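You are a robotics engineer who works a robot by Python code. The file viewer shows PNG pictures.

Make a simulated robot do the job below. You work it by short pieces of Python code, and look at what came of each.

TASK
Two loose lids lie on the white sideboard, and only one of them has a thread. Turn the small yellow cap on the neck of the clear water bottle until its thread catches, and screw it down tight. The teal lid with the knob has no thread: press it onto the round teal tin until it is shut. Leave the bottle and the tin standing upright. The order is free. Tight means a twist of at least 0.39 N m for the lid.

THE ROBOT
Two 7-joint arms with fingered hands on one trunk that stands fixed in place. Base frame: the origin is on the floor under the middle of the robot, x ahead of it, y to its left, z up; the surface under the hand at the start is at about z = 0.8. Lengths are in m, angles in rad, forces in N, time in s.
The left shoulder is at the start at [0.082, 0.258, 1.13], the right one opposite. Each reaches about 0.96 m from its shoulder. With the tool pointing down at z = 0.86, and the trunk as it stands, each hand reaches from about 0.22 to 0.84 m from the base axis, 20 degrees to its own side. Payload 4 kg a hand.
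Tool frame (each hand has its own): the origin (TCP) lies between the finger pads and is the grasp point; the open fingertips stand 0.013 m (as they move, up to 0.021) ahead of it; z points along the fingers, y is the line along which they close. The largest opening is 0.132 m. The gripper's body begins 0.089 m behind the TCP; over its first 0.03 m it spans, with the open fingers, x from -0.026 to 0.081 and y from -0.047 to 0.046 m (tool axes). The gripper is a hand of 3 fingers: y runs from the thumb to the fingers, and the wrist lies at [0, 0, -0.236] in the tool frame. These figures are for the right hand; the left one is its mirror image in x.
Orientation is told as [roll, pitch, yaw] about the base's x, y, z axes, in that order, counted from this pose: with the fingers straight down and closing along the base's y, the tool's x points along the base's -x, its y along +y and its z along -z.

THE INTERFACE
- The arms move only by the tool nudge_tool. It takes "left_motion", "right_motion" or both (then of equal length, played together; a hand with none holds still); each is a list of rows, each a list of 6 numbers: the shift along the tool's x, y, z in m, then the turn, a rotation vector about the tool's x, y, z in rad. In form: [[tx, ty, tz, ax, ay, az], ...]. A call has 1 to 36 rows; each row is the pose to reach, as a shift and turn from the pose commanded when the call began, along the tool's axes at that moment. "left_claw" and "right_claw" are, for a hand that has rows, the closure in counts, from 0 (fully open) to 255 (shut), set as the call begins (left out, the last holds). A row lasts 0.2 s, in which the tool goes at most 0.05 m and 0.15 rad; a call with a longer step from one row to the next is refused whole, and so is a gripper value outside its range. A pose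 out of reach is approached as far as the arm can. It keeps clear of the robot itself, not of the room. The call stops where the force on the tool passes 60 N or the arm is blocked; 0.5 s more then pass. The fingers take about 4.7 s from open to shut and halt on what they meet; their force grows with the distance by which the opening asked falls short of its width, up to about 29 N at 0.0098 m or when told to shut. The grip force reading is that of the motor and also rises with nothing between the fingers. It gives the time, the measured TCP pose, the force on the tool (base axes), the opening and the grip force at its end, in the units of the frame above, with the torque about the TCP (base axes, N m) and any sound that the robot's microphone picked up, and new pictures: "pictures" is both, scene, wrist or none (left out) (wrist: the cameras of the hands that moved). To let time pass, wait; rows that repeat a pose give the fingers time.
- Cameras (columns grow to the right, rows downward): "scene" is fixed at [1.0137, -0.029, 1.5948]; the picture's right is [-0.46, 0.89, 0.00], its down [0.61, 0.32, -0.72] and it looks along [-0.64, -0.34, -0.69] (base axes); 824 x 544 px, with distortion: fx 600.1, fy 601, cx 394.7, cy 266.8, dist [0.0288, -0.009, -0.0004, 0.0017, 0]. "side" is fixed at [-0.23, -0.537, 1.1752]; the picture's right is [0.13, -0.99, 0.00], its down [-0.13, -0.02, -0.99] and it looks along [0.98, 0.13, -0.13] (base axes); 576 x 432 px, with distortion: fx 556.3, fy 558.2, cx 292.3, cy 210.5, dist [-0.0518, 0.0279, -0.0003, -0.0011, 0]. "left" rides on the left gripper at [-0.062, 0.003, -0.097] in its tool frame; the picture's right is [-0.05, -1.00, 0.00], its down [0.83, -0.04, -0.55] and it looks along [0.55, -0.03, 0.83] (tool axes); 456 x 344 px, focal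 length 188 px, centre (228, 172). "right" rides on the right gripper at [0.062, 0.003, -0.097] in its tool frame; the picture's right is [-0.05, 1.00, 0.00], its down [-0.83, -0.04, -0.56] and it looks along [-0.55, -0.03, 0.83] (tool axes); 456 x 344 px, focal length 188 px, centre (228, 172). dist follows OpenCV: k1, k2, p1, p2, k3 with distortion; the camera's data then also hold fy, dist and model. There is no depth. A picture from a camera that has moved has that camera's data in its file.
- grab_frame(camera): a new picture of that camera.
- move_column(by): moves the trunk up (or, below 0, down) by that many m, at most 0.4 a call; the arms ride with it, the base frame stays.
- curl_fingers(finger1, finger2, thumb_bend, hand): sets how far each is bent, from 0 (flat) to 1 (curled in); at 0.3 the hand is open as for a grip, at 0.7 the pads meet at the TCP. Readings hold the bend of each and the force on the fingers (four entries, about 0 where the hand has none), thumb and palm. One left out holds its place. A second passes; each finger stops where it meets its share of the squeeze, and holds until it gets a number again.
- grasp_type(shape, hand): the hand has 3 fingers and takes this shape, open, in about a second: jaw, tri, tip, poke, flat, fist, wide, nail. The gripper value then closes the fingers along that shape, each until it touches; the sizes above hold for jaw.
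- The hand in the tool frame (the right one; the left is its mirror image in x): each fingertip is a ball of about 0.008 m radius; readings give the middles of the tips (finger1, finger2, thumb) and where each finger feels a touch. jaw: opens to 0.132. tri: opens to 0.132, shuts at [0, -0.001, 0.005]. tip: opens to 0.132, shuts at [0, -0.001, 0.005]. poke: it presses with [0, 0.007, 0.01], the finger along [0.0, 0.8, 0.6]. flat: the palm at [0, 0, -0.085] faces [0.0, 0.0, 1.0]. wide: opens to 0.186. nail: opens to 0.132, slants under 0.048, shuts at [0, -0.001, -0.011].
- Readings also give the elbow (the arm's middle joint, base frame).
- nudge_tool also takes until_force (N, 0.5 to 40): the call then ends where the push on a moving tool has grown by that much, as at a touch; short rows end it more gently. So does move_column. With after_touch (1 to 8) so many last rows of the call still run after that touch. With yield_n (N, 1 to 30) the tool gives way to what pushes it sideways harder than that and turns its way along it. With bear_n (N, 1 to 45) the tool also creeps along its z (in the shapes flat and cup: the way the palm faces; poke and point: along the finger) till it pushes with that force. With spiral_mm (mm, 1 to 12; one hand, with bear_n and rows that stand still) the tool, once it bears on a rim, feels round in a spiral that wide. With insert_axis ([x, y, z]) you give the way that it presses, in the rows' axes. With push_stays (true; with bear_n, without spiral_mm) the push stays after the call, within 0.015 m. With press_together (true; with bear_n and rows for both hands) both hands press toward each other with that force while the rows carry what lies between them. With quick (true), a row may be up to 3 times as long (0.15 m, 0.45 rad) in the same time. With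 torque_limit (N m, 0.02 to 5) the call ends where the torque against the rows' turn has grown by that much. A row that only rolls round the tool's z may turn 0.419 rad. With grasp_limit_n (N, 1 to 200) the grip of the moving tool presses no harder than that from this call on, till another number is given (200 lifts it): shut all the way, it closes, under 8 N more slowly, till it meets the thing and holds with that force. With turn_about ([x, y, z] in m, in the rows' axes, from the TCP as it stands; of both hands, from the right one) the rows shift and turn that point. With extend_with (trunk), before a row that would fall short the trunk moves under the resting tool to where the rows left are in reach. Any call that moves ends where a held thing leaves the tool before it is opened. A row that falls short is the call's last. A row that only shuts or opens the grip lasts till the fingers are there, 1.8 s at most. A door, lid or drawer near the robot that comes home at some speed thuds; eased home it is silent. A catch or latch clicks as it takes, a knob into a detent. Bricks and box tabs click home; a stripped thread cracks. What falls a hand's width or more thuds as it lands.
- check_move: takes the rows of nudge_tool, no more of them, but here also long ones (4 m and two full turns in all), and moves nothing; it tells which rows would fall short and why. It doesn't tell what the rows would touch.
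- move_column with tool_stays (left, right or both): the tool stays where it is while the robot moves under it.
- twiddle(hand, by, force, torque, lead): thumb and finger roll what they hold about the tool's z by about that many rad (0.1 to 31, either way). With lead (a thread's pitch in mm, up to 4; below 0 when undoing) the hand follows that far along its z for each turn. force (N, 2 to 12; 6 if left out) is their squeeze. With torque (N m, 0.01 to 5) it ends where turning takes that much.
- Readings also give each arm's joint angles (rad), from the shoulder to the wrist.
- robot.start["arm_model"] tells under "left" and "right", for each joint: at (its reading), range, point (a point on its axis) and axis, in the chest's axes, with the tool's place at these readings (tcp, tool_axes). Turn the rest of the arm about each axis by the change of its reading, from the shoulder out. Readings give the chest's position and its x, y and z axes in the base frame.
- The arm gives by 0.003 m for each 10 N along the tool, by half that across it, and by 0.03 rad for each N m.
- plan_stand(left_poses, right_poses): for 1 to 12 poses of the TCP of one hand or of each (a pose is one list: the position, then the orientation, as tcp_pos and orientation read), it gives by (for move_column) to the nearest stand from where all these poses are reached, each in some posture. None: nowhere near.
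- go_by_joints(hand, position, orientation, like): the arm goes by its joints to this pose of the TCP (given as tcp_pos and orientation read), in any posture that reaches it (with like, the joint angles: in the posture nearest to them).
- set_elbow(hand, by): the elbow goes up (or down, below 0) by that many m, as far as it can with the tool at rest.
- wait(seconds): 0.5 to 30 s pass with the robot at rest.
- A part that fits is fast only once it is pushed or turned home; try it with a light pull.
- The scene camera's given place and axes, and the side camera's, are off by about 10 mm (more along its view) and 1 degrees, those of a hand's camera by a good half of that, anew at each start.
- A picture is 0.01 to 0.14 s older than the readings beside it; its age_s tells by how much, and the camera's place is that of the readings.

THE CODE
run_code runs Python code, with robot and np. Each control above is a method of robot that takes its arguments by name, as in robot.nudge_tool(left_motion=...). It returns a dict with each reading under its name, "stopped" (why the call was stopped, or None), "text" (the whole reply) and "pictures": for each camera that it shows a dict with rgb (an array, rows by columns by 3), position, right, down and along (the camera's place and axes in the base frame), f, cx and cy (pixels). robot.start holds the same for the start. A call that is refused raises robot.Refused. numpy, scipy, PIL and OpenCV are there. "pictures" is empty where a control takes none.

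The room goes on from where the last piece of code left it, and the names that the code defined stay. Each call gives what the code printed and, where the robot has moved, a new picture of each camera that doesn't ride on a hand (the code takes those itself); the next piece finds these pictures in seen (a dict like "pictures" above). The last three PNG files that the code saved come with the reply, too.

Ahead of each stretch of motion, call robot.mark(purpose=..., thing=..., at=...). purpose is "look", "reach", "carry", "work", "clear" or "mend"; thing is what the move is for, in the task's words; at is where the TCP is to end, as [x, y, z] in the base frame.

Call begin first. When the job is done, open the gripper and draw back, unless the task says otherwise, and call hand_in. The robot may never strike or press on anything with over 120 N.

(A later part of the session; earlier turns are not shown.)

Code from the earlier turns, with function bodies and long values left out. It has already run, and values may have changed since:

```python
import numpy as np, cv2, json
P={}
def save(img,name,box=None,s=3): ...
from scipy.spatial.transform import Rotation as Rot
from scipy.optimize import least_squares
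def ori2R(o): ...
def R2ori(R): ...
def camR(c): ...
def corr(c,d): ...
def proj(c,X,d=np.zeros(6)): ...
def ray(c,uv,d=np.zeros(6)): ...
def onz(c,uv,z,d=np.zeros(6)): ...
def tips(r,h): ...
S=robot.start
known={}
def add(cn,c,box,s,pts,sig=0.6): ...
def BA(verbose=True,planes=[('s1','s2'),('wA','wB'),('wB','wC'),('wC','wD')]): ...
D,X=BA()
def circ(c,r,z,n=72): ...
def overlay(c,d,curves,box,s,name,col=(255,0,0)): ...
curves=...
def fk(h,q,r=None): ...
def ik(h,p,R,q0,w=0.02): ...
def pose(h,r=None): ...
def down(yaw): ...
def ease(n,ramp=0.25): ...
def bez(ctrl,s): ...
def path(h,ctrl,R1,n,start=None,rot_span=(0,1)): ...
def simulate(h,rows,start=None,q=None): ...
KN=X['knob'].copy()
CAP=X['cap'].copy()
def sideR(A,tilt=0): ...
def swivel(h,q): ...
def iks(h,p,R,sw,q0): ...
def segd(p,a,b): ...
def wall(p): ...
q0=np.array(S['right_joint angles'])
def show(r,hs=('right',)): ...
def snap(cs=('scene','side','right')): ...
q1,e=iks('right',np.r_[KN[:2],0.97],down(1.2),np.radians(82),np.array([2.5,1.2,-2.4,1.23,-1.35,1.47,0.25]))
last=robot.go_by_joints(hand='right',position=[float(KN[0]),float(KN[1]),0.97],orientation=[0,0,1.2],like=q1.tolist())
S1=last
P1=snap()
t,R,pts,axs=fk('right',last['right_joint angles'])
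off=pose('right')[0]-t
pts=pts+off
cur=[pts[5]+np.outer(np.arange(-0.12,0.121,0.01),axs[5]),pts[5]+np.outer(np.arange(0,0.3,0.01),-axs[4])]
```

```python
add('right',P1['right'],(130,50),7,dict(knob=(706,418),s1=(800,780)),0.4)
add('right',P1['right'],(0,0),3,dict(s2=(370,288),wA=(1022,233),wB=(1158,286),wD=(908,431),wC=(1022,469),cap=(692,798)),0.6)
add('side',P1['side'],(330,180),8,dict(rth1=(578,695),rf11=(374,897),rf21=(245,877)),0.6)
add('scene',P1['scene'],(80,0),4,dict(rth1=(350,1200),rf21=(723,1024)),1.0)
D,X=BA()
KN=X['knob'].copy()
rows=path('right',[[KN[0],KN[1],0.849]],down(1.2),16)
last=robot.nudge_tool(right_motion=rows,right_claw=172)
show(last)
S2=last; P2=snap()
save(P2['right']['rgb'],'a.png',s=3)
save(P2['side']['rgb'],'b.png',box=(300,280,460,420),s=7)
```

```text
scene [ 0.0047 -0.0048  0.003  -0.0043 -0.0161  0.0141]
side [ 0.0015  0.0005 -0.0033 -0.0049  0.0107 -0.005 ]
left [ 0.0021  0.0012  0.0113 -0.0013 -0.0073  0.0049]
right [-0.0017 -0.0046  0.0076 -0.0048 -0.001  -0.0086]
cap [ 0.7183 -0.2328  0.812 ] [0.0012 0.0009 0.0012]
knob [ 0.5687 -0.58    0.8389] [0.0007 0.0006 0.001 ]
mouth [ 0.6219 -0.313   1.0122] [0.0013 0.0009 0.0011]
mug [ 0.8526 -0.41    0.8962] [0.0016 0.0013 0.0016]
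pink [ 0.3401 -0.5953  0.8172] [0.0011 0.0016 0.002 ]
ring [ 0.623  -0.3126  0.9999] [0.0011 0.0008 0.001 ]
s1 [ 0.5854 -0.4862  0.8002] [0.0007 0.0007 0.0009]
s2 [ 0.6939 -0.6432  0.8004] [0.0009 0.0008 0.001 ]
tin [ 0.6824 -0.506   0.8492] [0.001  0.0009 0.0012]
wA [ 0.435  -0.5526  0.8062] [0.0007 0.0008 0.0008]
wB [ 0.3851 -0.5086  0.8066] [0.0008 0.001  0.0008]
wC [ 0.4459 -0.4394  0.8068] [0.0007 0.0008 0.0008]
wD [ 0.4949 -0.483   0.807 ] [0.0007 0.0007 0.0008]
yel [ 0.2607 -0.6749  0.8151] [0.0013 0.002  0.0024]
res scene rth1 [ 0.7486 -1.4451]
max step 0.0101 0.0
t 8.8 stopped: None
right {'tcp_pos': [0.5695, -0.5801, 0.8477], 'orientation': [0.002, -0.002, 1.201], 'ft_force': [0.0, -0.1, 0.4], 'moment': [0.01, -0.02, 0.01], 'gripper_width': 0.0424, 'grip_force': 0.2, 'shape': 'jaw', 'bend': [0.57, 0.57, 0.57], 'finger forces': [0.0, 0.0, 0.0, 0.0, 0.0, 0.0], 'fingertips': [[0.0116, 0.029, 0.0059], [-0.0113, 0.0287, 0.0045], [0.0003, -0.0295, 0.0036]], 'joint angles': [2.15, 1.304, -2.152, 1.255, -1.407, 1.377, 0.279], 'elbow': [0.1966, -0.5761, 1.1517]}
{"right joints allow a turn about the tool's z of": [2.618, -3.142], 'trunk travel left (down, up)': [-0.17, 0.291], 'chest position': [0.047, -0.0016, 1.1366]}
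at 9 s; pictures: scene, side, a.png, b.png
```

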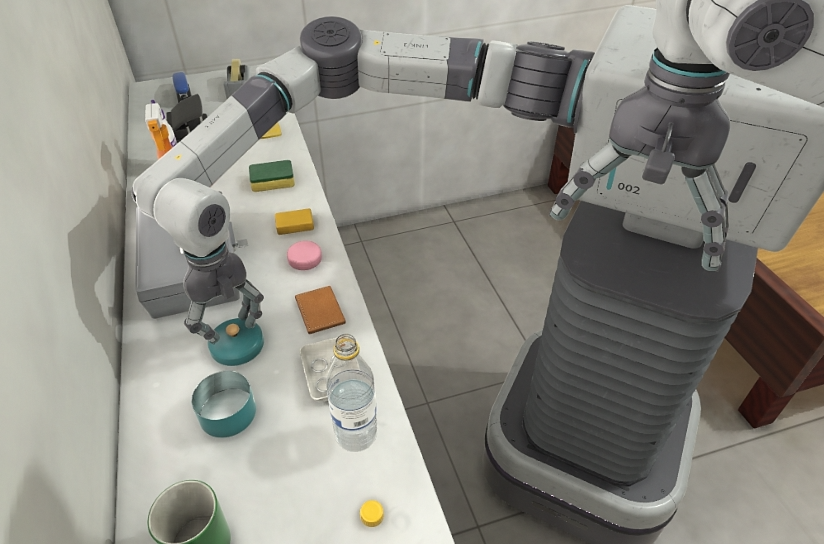

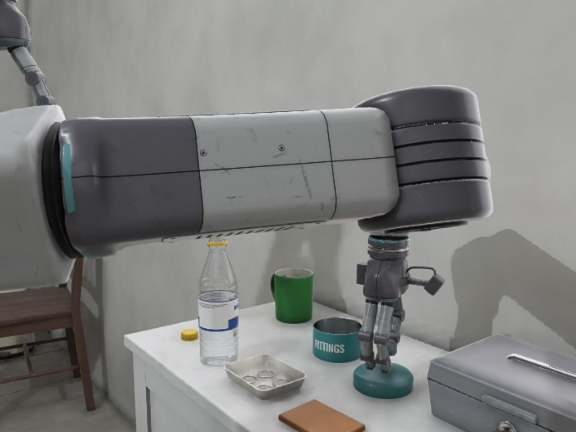

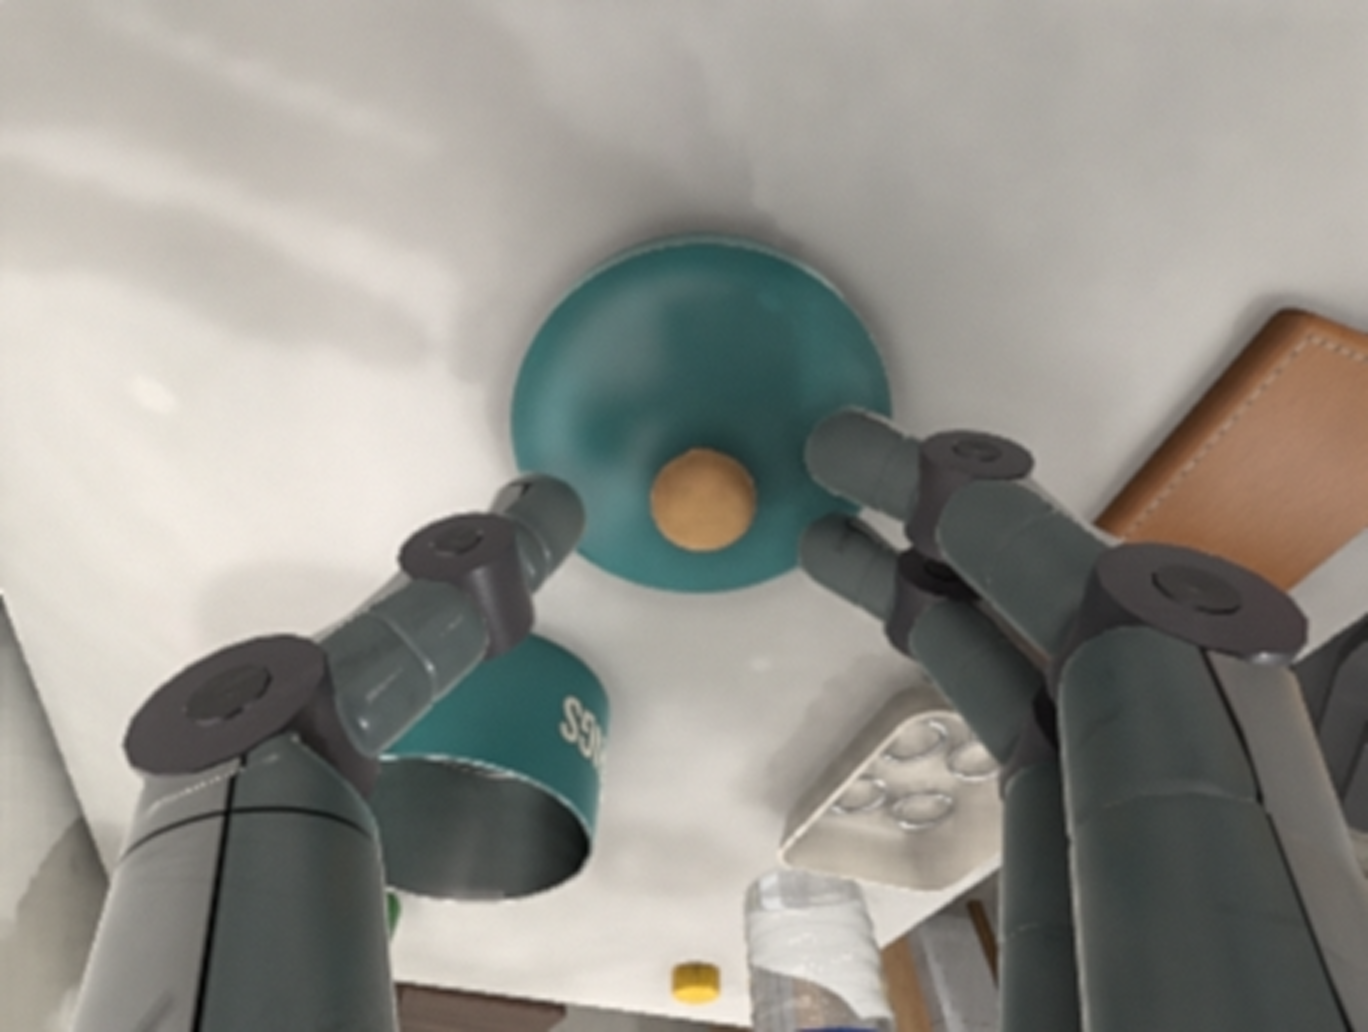

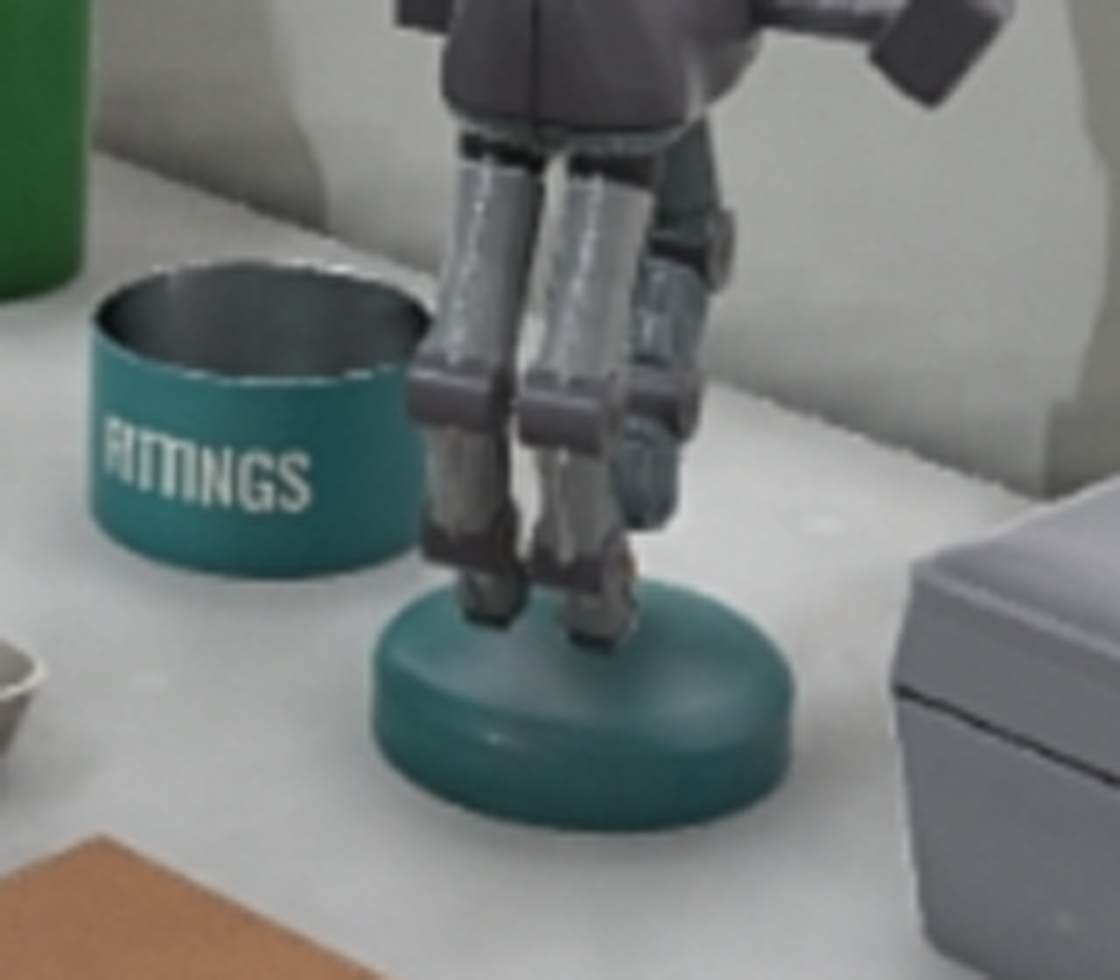

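```python
for n,t in zip(['f1','f2','th'],tips(S2,'right')): known['r'+n+'2']=t
add('right',P2['right'],(0,0),3,dict(knob=(703,500,0.5),s1=(759,663),s2=(153,394),cap=(696,990),rth2=(541,514,1.5),rf12=(850,453,1.5),rf22=(840,551,1.5)),0.8)
D,X=BA()
KN=X['knob'].copy()
Rl=down(1.2)
tgt=np.r_[KN[:2],KN[2]+0.0038]-Rl[:,1]*0.0015
print(tgt)
rows=path('right',[tgt],None,3)
last=robot.nudge_tool(right_motion=rows+[rows[-1]]*6,right_claw=255,grasp_limit_n=16)
show(last)
S3=last; P3=snap()
save(P3['right']['rgb'],'a.png',s=3)
save(P3['side']['rgb'],'b.png',box=(300,280,460,420),s=7)
save(P3['scene']['rgb'],'c.png',box=(170,280,300,445),s=6)
```

```text
scene [ 0.0028 -0.0051  0.0027 -0.0047 -0.0137  0.0143]
side [ 0.0006  0.0006 -0.003  -0.0046  0.0118 -0.0032]
left [ 0.0022  0.0012  0.0113 -0.0005 -0.0082  0.0052]
right [-0.0026 -0.0046  0.0078 -0.0051  0.0012 -0.0047]
cap [ 0.7186 -0.2327  0.8125] [0.0011 0.0009 0.001 ]
knob [ 0.5684 -0.5796  0.839 ] [0.0005 0.0005 0.0008]
mouth [ 0.6223 -0.313   1.0126] [0.0012 0.0009 0.0011]
mug [ 0.8528 -0.4102  0.8965] [0.0016 0.0013 0.0015]
pink [ 0.3402 -0.5942  0.8175] [0.0011 0.0015 0.0019]
ring [ 0.6234 -0.3126  1.0003] [0.0011 0.0008 0.001 ]
s1 [ 0.5855 -0.4858  0.8003] [0.0006 0.0006 0.0008]
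s2 [ 0.6933 -0.6428  0.8003] [0.0009 0.0006 0.0008]
tin [ 0.6824 -0.5058  0.8494] [0.001  0.0009 0.0011]
wA [ 0.435  -0.552   0.8063] [0.0007 0.0007 0.0008]
wB [ 0.3851 -0.5078  0.8067] [0.0007 0.0009 0.0008]
wC [ 0.4461 -0.4388  0.8069] [0.0007 0.0007 0.0007]
wD [ 0.4951 -0.4824  0.8071] [0.0007 0.0007 0.0008]
yel [ 0.2608 -0.6734  0.8156] [0.0013 0.0018 0.0023]
res right rf10 [ 0.238  -3.0069]
res scene lth0 [ 1.6464 -0.2923]
res scene rth1 [ 0.5718 -1.4219]
res right rth2 [2.4831 1.2485]
[ 0.5698 -0.5802  0.8428]
max step 0.0021 0.0
t 10.7 stopped: None
right {'tcp_pos': [0.5689, -0.5812, 0.8444], 'orientation': [0.002, -0.002, 1.201], 'ft_force': [-0.3, 0.0, -0.3], 'mean force': [0.15, -0.11, 0.39], 'moment': [0.01, 0.04, -0.02], 'gripper_width': 0.012, 'grip_force': 11.2, 'shape': 'jaw', 'bend': [0.68, 0.67, 0.65], 'finger forces': [4.3, 6.3, 0.0, 0.0, 10.1, 0.0], 'fingertips': [[0.0117, 0.0105, 0.0047], [-0.0122, 0.0132, 0.0059], [-0.0003, -0.0157, 0.004]], 'touch': [[0.0062, 0.0082, 0.0057], [-0.0077, 0.0085, 0.0056], [-0.0002, -0.0103, 0.0063]], 'joint angles': [2.138, 1.302, -2.152, 1.251, -1.403, 1.367, 0.276], 'elbow': [0.196, -0.5775, 1.1515]}
{"right joints allow a turn about the tool's z of": [2.618, -3.142], 'trunk travel left (down, up)': [-0.17, 0.291], 'chest position': [0.0471, -0.0016, 1.1366]}
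at 11 s; pictures: scene, side, a.png, b.png, c.png
```

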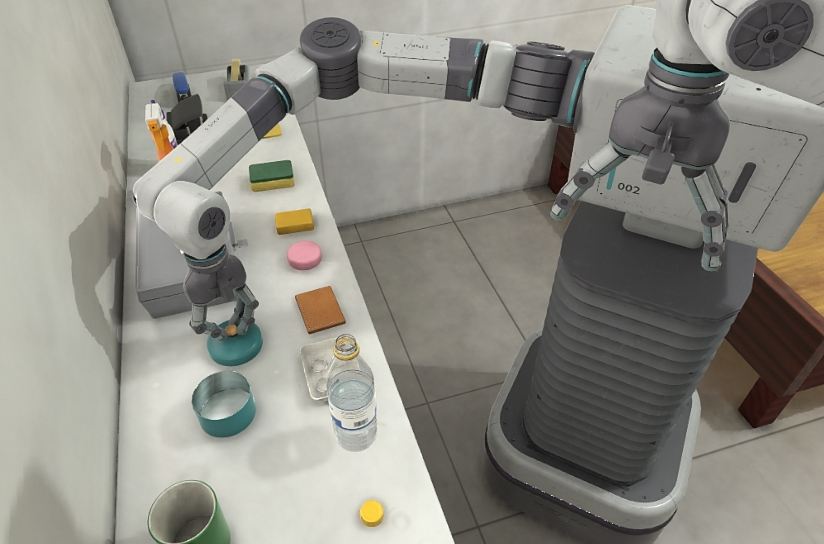

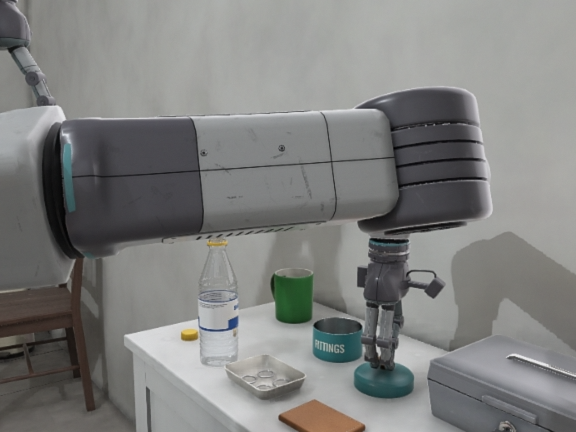

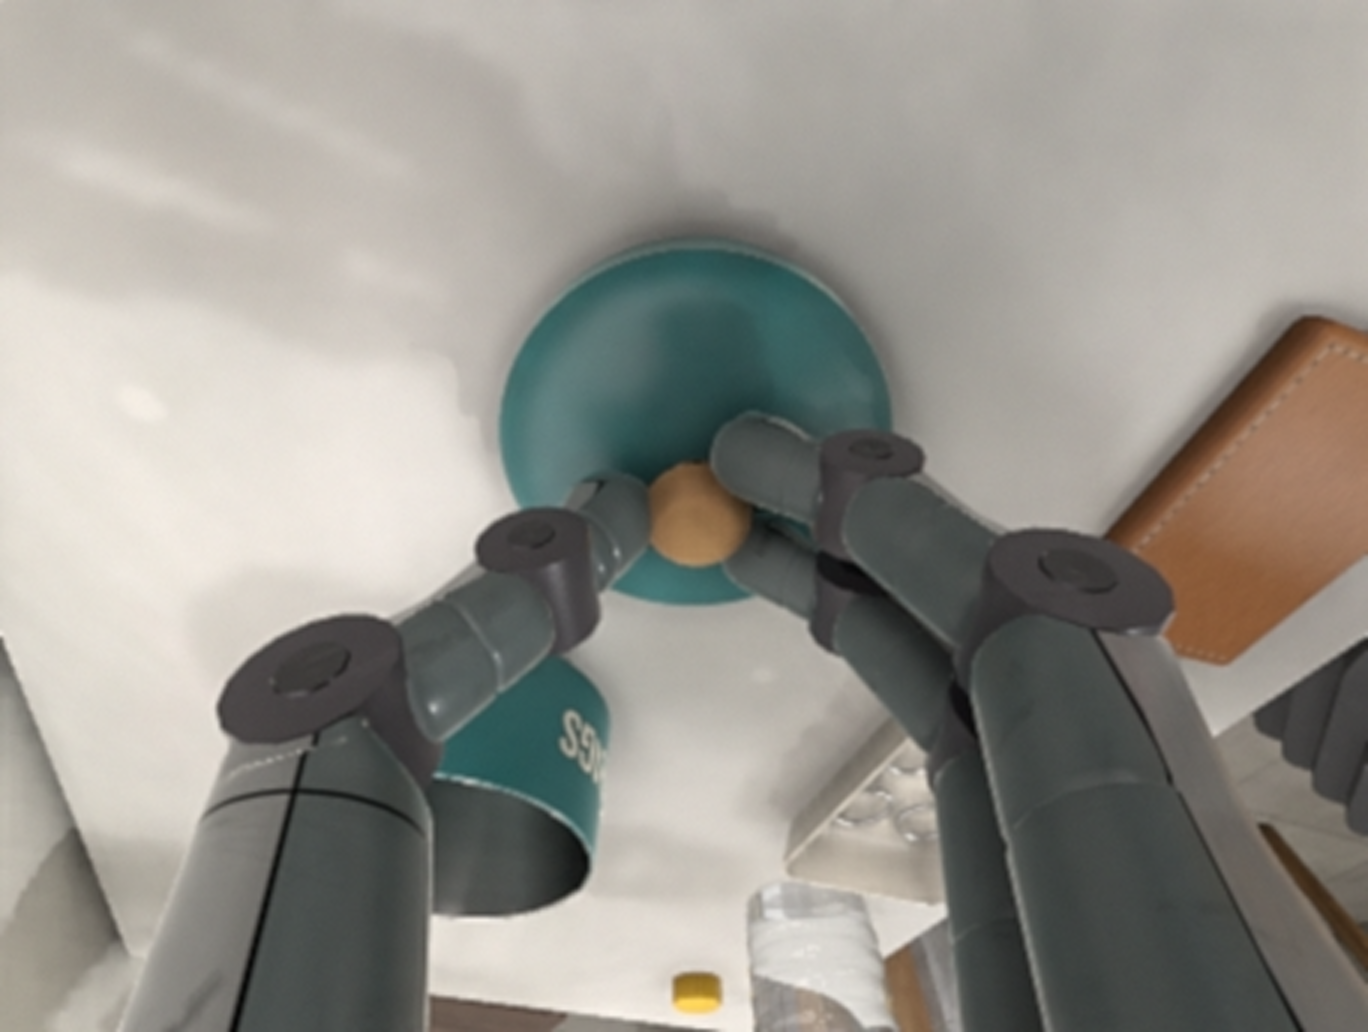

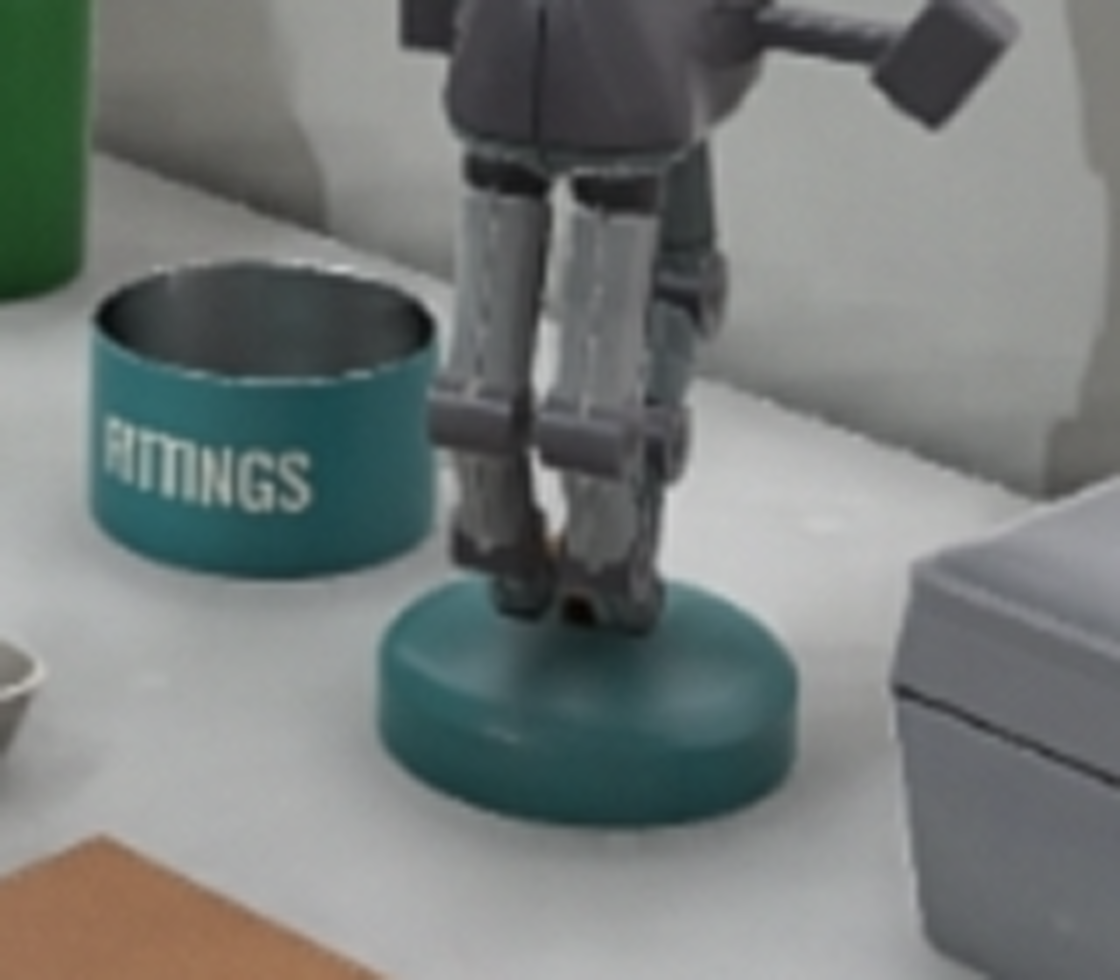

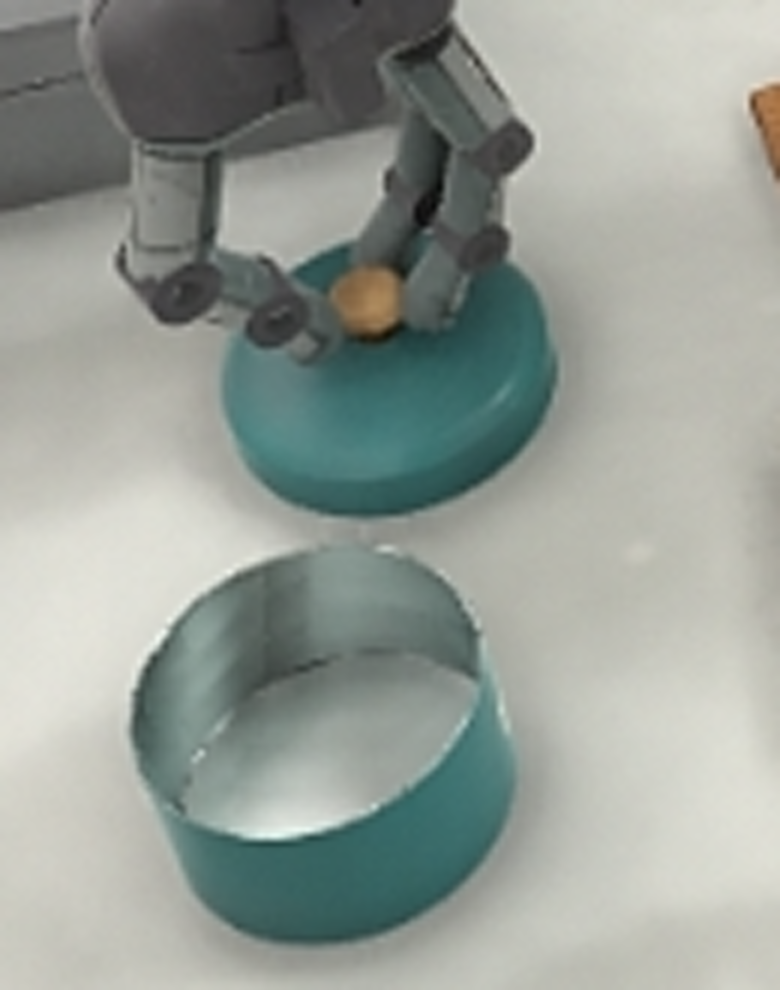

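```python
TIN=X['tin'].copy()
p0,_=pose('right')
sh=np.array([0.1132,0.0749,0.057])
robot.mark(purpose='carry',thing='teal lid with the knob',at=(p0+sh).tolist())
rows=path('right',[p0+[0,0,0.085],p0+[0,0,0.09],p0+[sh[0],sh[1],0.095],p0+sh],None,13)
print((np.array(rows)[:,:3]@pose('right')[1].T).round(3))
last=robot.nudge_tool(right_motion=rows)
show(last)
S4=last; P4=snap()
save(P4['right']['rgb'],'a.png',s=3)
save(P4['side']['rgb'],'b.png',box=(280,260,400,380),s=9)
save(P4['scene']['rgb'],'c.png',box=(160,325,280,445),s=9)
```

```text
max step 0.0213 0.0
[[0.    0.    0.003]
 [0.    0.    0.013]
 [0.    0.    0.03 ]
 [0.003 0.002 0.051]
 [0.011 0.008 0.069]
 [0.027 0.018 0.08 ]
 [0.044 0.029 0.084]
 [0.062 0.041 0.084]
 [0.08  0.053 0.082]
 [0.097 0.064 0.077]
 [0.109 0.072 0.068]
 [0.113 0.075 0.06 ]
 [0.113 0.075 0.057]]
t 13.7 stopped: None
right {'tcp_pos': [0.6822, -0.5068, 0.9016], 'orientation': [-0.002, 0.003, 1.2], 'ft_force': [-0.2, 1.1, -0.4], 'moment': [0.01, 0.0, 0.01], 'gripper_width': 0.0118, 'grip_force': 11.5, 'shape': 'jaw', 'bend': [0.68, 0.67, 0.65], 'finger forces': [4.4, 6.1, 0.0, 0.0, 9.7, 0.1], 'fingertips': [[0.0117, 0.0105, 0.0047], [-0.0122, 0.0132, 0.0059], [-0.0003, -0.0157, 0.004]], 'touch': [[0.0071, 0.0082, 0.0066], [-0.0081, 0.0084, 0.006], [0.0002, -0.0098, 0.0055]], 'joint angles': [2.039, 0.932, -2.021, 0.915, -1.306, 1.463, 0.305], 'elbow': [0.301, -0.5131, 1.1713]}
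{"right joints allow a turn about the tool's z of": [2.793, -3.316], 'trunk travel left (down, up)': [-0.17, 0.291], 'chest position': [0.0489, -0.0023, 1.1361]}
at 14 s; pictures: scene, side, a.png, b.png, c.png
```

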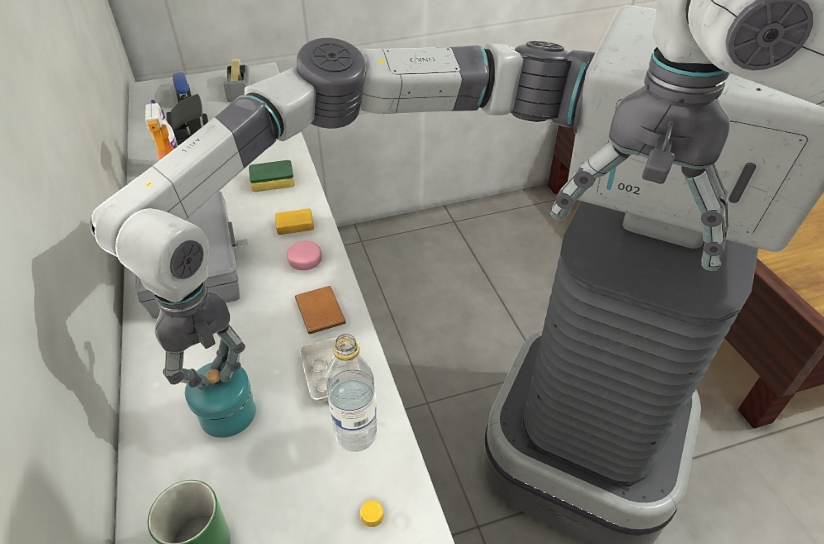

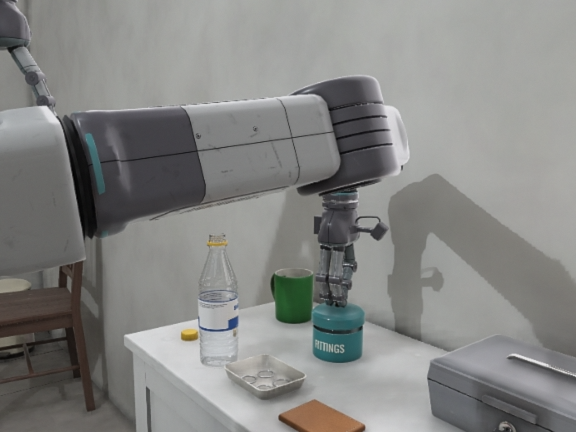

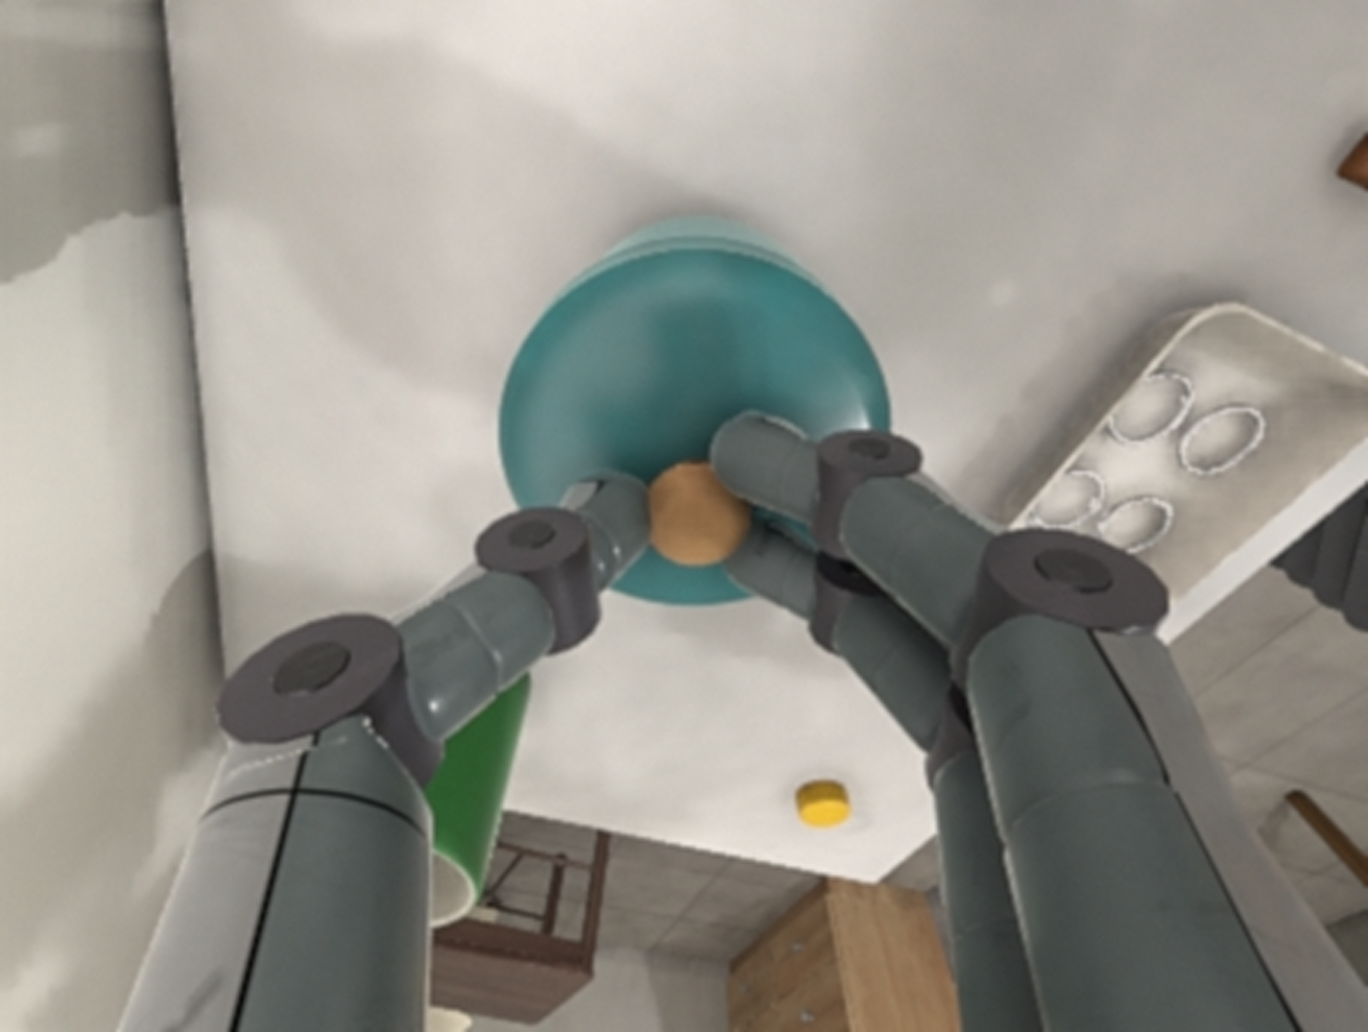

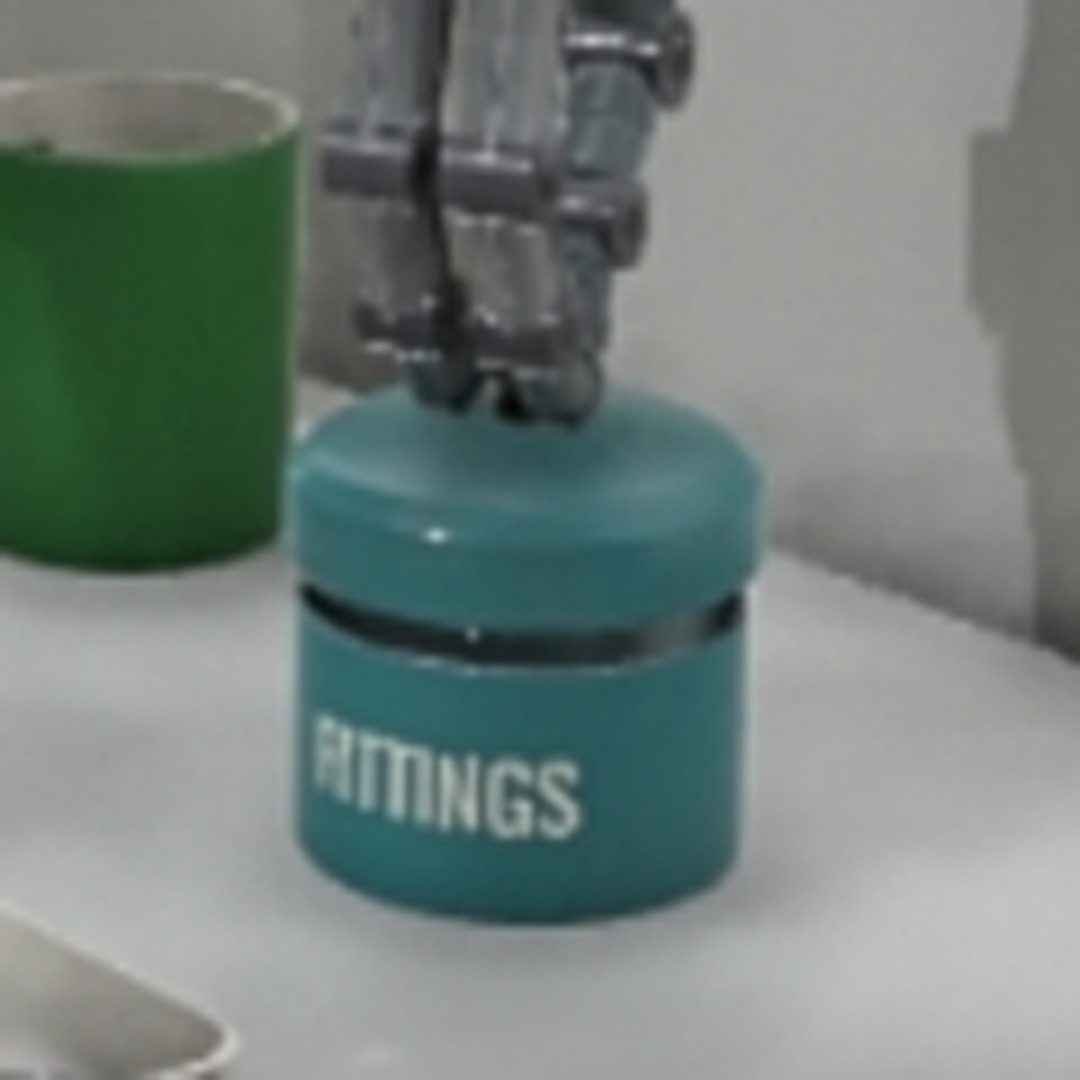

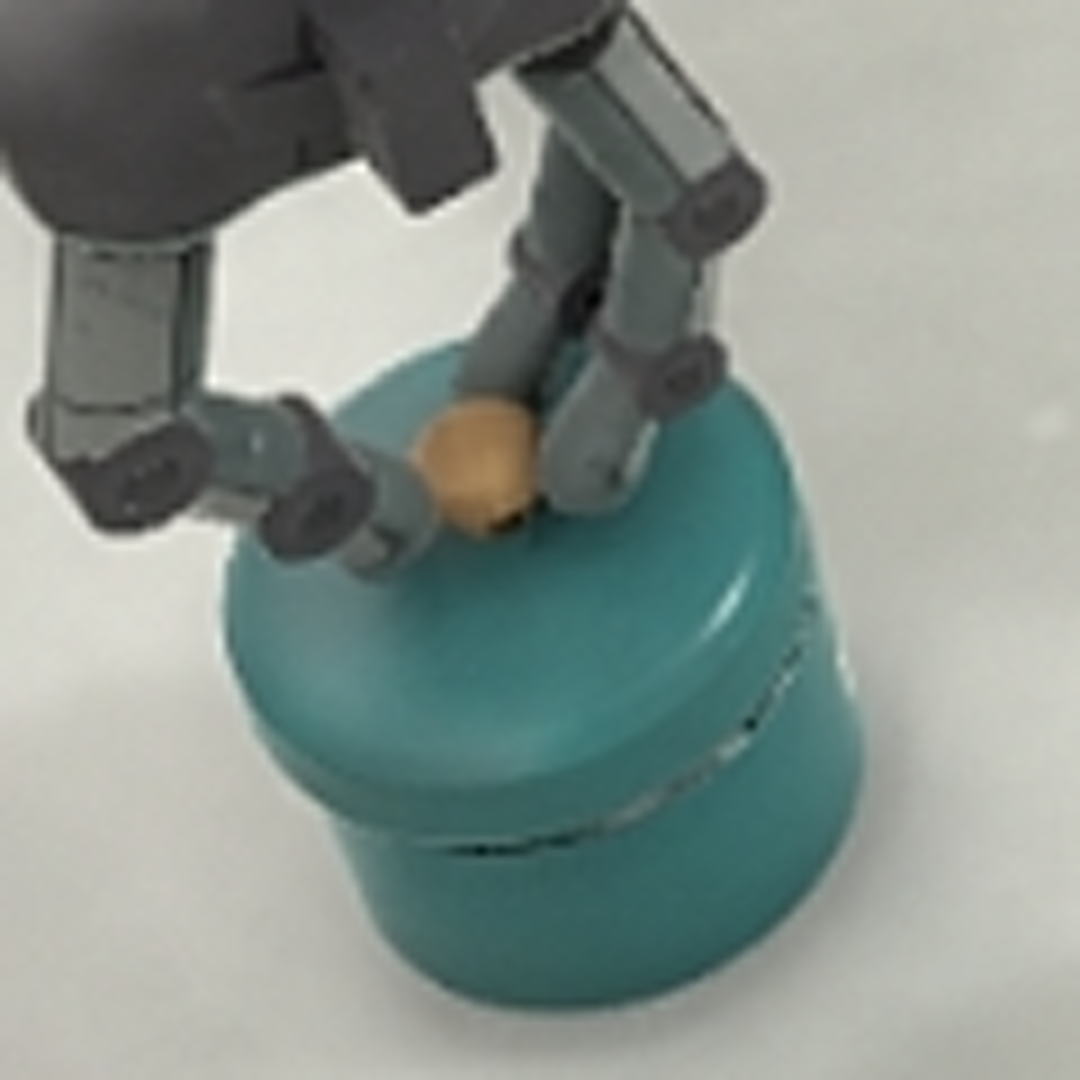

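```python
from scipy.spatial import ConvexHull
from scipy.ndimage import map_coordinates, gaussian_filter
def hull_of(c,d,ctr,prof,tilt=(0,0)):
    pts=np.vstack([circ([0,0],r,z,90) for r,z in prof])
    pts=Rot.from_rotvec([tilt[0],tilt[1],0]).apply(pts)+ctr
    uv=proj(c,pts,d); return uv,ConvexHull(uv)
def edge_pts(c,d,ctr,prof,chan,inside,outside,w=3.0,step=1.5):
    uv,H=hull_of(c,d,ctr,prof); poly=uv[np.r_[H.vertices,H.vertices[0]]]
    L=np.r_[0,np.cumsum(np.linalg.norm(np.diff(poly,axis=0),axis=1))]
    im=c['rgb'].astype(float); ch=chan(im); out=[]
    for s in np.arange(0,L[-1],step):
        p=np.array([np.interp(s,L,poly[:,j]) for j in range(2)])
        n=H.equations[np.argmax(H.equations[:,:2]@p+H.equations[:,2]),:2]
        t=np.arange(-w,w+.01,0.1); q=p+t[:,None]*n
        v=map_coordinates(ch,[q[:,1]-.5,q[:,0]-.5],order=1)
        col=lambda k:np.array([map_coordinates(im[...,j],[[q[k,1]-.5],[q[k,0]-.5]],order=1)[0] for j in range(3)])
        if not(inside(col(0)) and outside(col(-1))): continue
        m=(v[:5].mean()+v[-5:].mean())/2; k=np.where(np.diff(np.sign(v-m))!=0)[0]
        if len(k)!=1: continue
        k=k[0]; out.append(q[k]+n*0.1*(m-v[k])/(v[k+1]-v[k]))
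    return np.array(out).reshape(-1,2)
def sd(c,d,ctr,prof,pts,tilt=(0,0)):
    uv,H=hull_of(c,d,ctr,prof,tilt); return (pts@H.equations[:,:2].T+H.equations[:,2]).max(1)
teal=lambda c:c[1]-c[0]>18
grey=lambda c:np.ptp(c)<22 and c.mean()>115
def fitshape(views,ctr,proff,par0,chan,inside,outside,w=3.0,fixz=False):
    x=np.r_[ctr,par0]
    for it in range(2):
        E=[edge_pts(c,D[cn],x[:3],proff(x[3:]),chan,inside,outside,w) for cn,c in views]
        f=lambda x:np.concatenate([sd(c,D[cn],x[:3],proff(x[3:]),e) for (cn,c),e in zip(views,E) if len(e)]+[[(x[2]-ctr[2])*(1e5 if fixz else 0)]])
        s=least_squares(f,x,loss='soft_l1',f_scale=0.3,x_scale=0.001); x=s.x
    print(x,[len(e) for e in E],'rms',s.fun.std().round(2)); return x
red=lambda im:im[...,0]
tinp=lambda a:[(a[0],0),(a[0],a[1])]
lidp=lambda a:[(a[0],0),(a[0],a[1]),(a[0]-0.003,a[1]+0.003),(0.02,0.023)]
xt=fitshape([('scene',P['scene']),('side',P['side']),('right',P1['right'])],np.r_[TIN[:2],0.8005],tinp,[0.042,0.048],red,teal,grey)
xt2=fitshape([('scene',P['scene']),('side',P['side'])],np.r_[TIN[:2],0.8005],tinp,[0.042,0.048],red,teal,grey)
xl0=fitshape([('scene',P['scene']),('side',P['side']),('right',P1['right']),('right',P2['right'])],np.r_[KN[:2],0.8005],lidp,[0.0445,0.015],red,teal,grey)
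xl=fitshape([('scene',P4['scene']),('side',P4['side']),('right',P4['right'])],np.r_[TIN[:2],0.8575],lambda a:lidp(xl0[3:]),[],red,teal,grey)
xl2=fitshape([('scene',P4['scene']),('side',P4['side'])],np.r_[TIN[:2],0.8575],lambda a:lidp(xl0[3:]),[],red,teal,grey)
cur=[circ(xt,xt[3],xt[2]),circ(xt,xt[3],xt[2]+xt[4]),circ(xt,xl0[3],xl[2]),circ(xt,xl0[3],xl[2]+xl0[4])]
overlay(P4['side'],D['side'],cur,(280,260,400,380),9,'a.png')
overlay(P4['scene'],D['scene'],cur,(160,325,280,445),9,'b.png')
overlay(P4['right'],D['right'],cur,(150,55,310,215),7,'c.png');
```

```text
[ 0.6827 -0.5062  0.8012  0.0421  0.0498] [92, 70, 60] rms 0.31
[ 0.6825 -0.5062  0.8013  0.0422  0.0496] [93, 70] rms 0.24
[ 0.5688 -0.5793  0.7996  0.0444  0.0177] [109, 100, 153, 123] rms 0.35
[ 0.6832 -0.5068  0.8566] [56, 30, 170] rms 0.48
[ 0.6843 -0.5062  0.8571] [56, 29] rms 0.39
at 14 s; pictures: a.png, b.png, c.png
```

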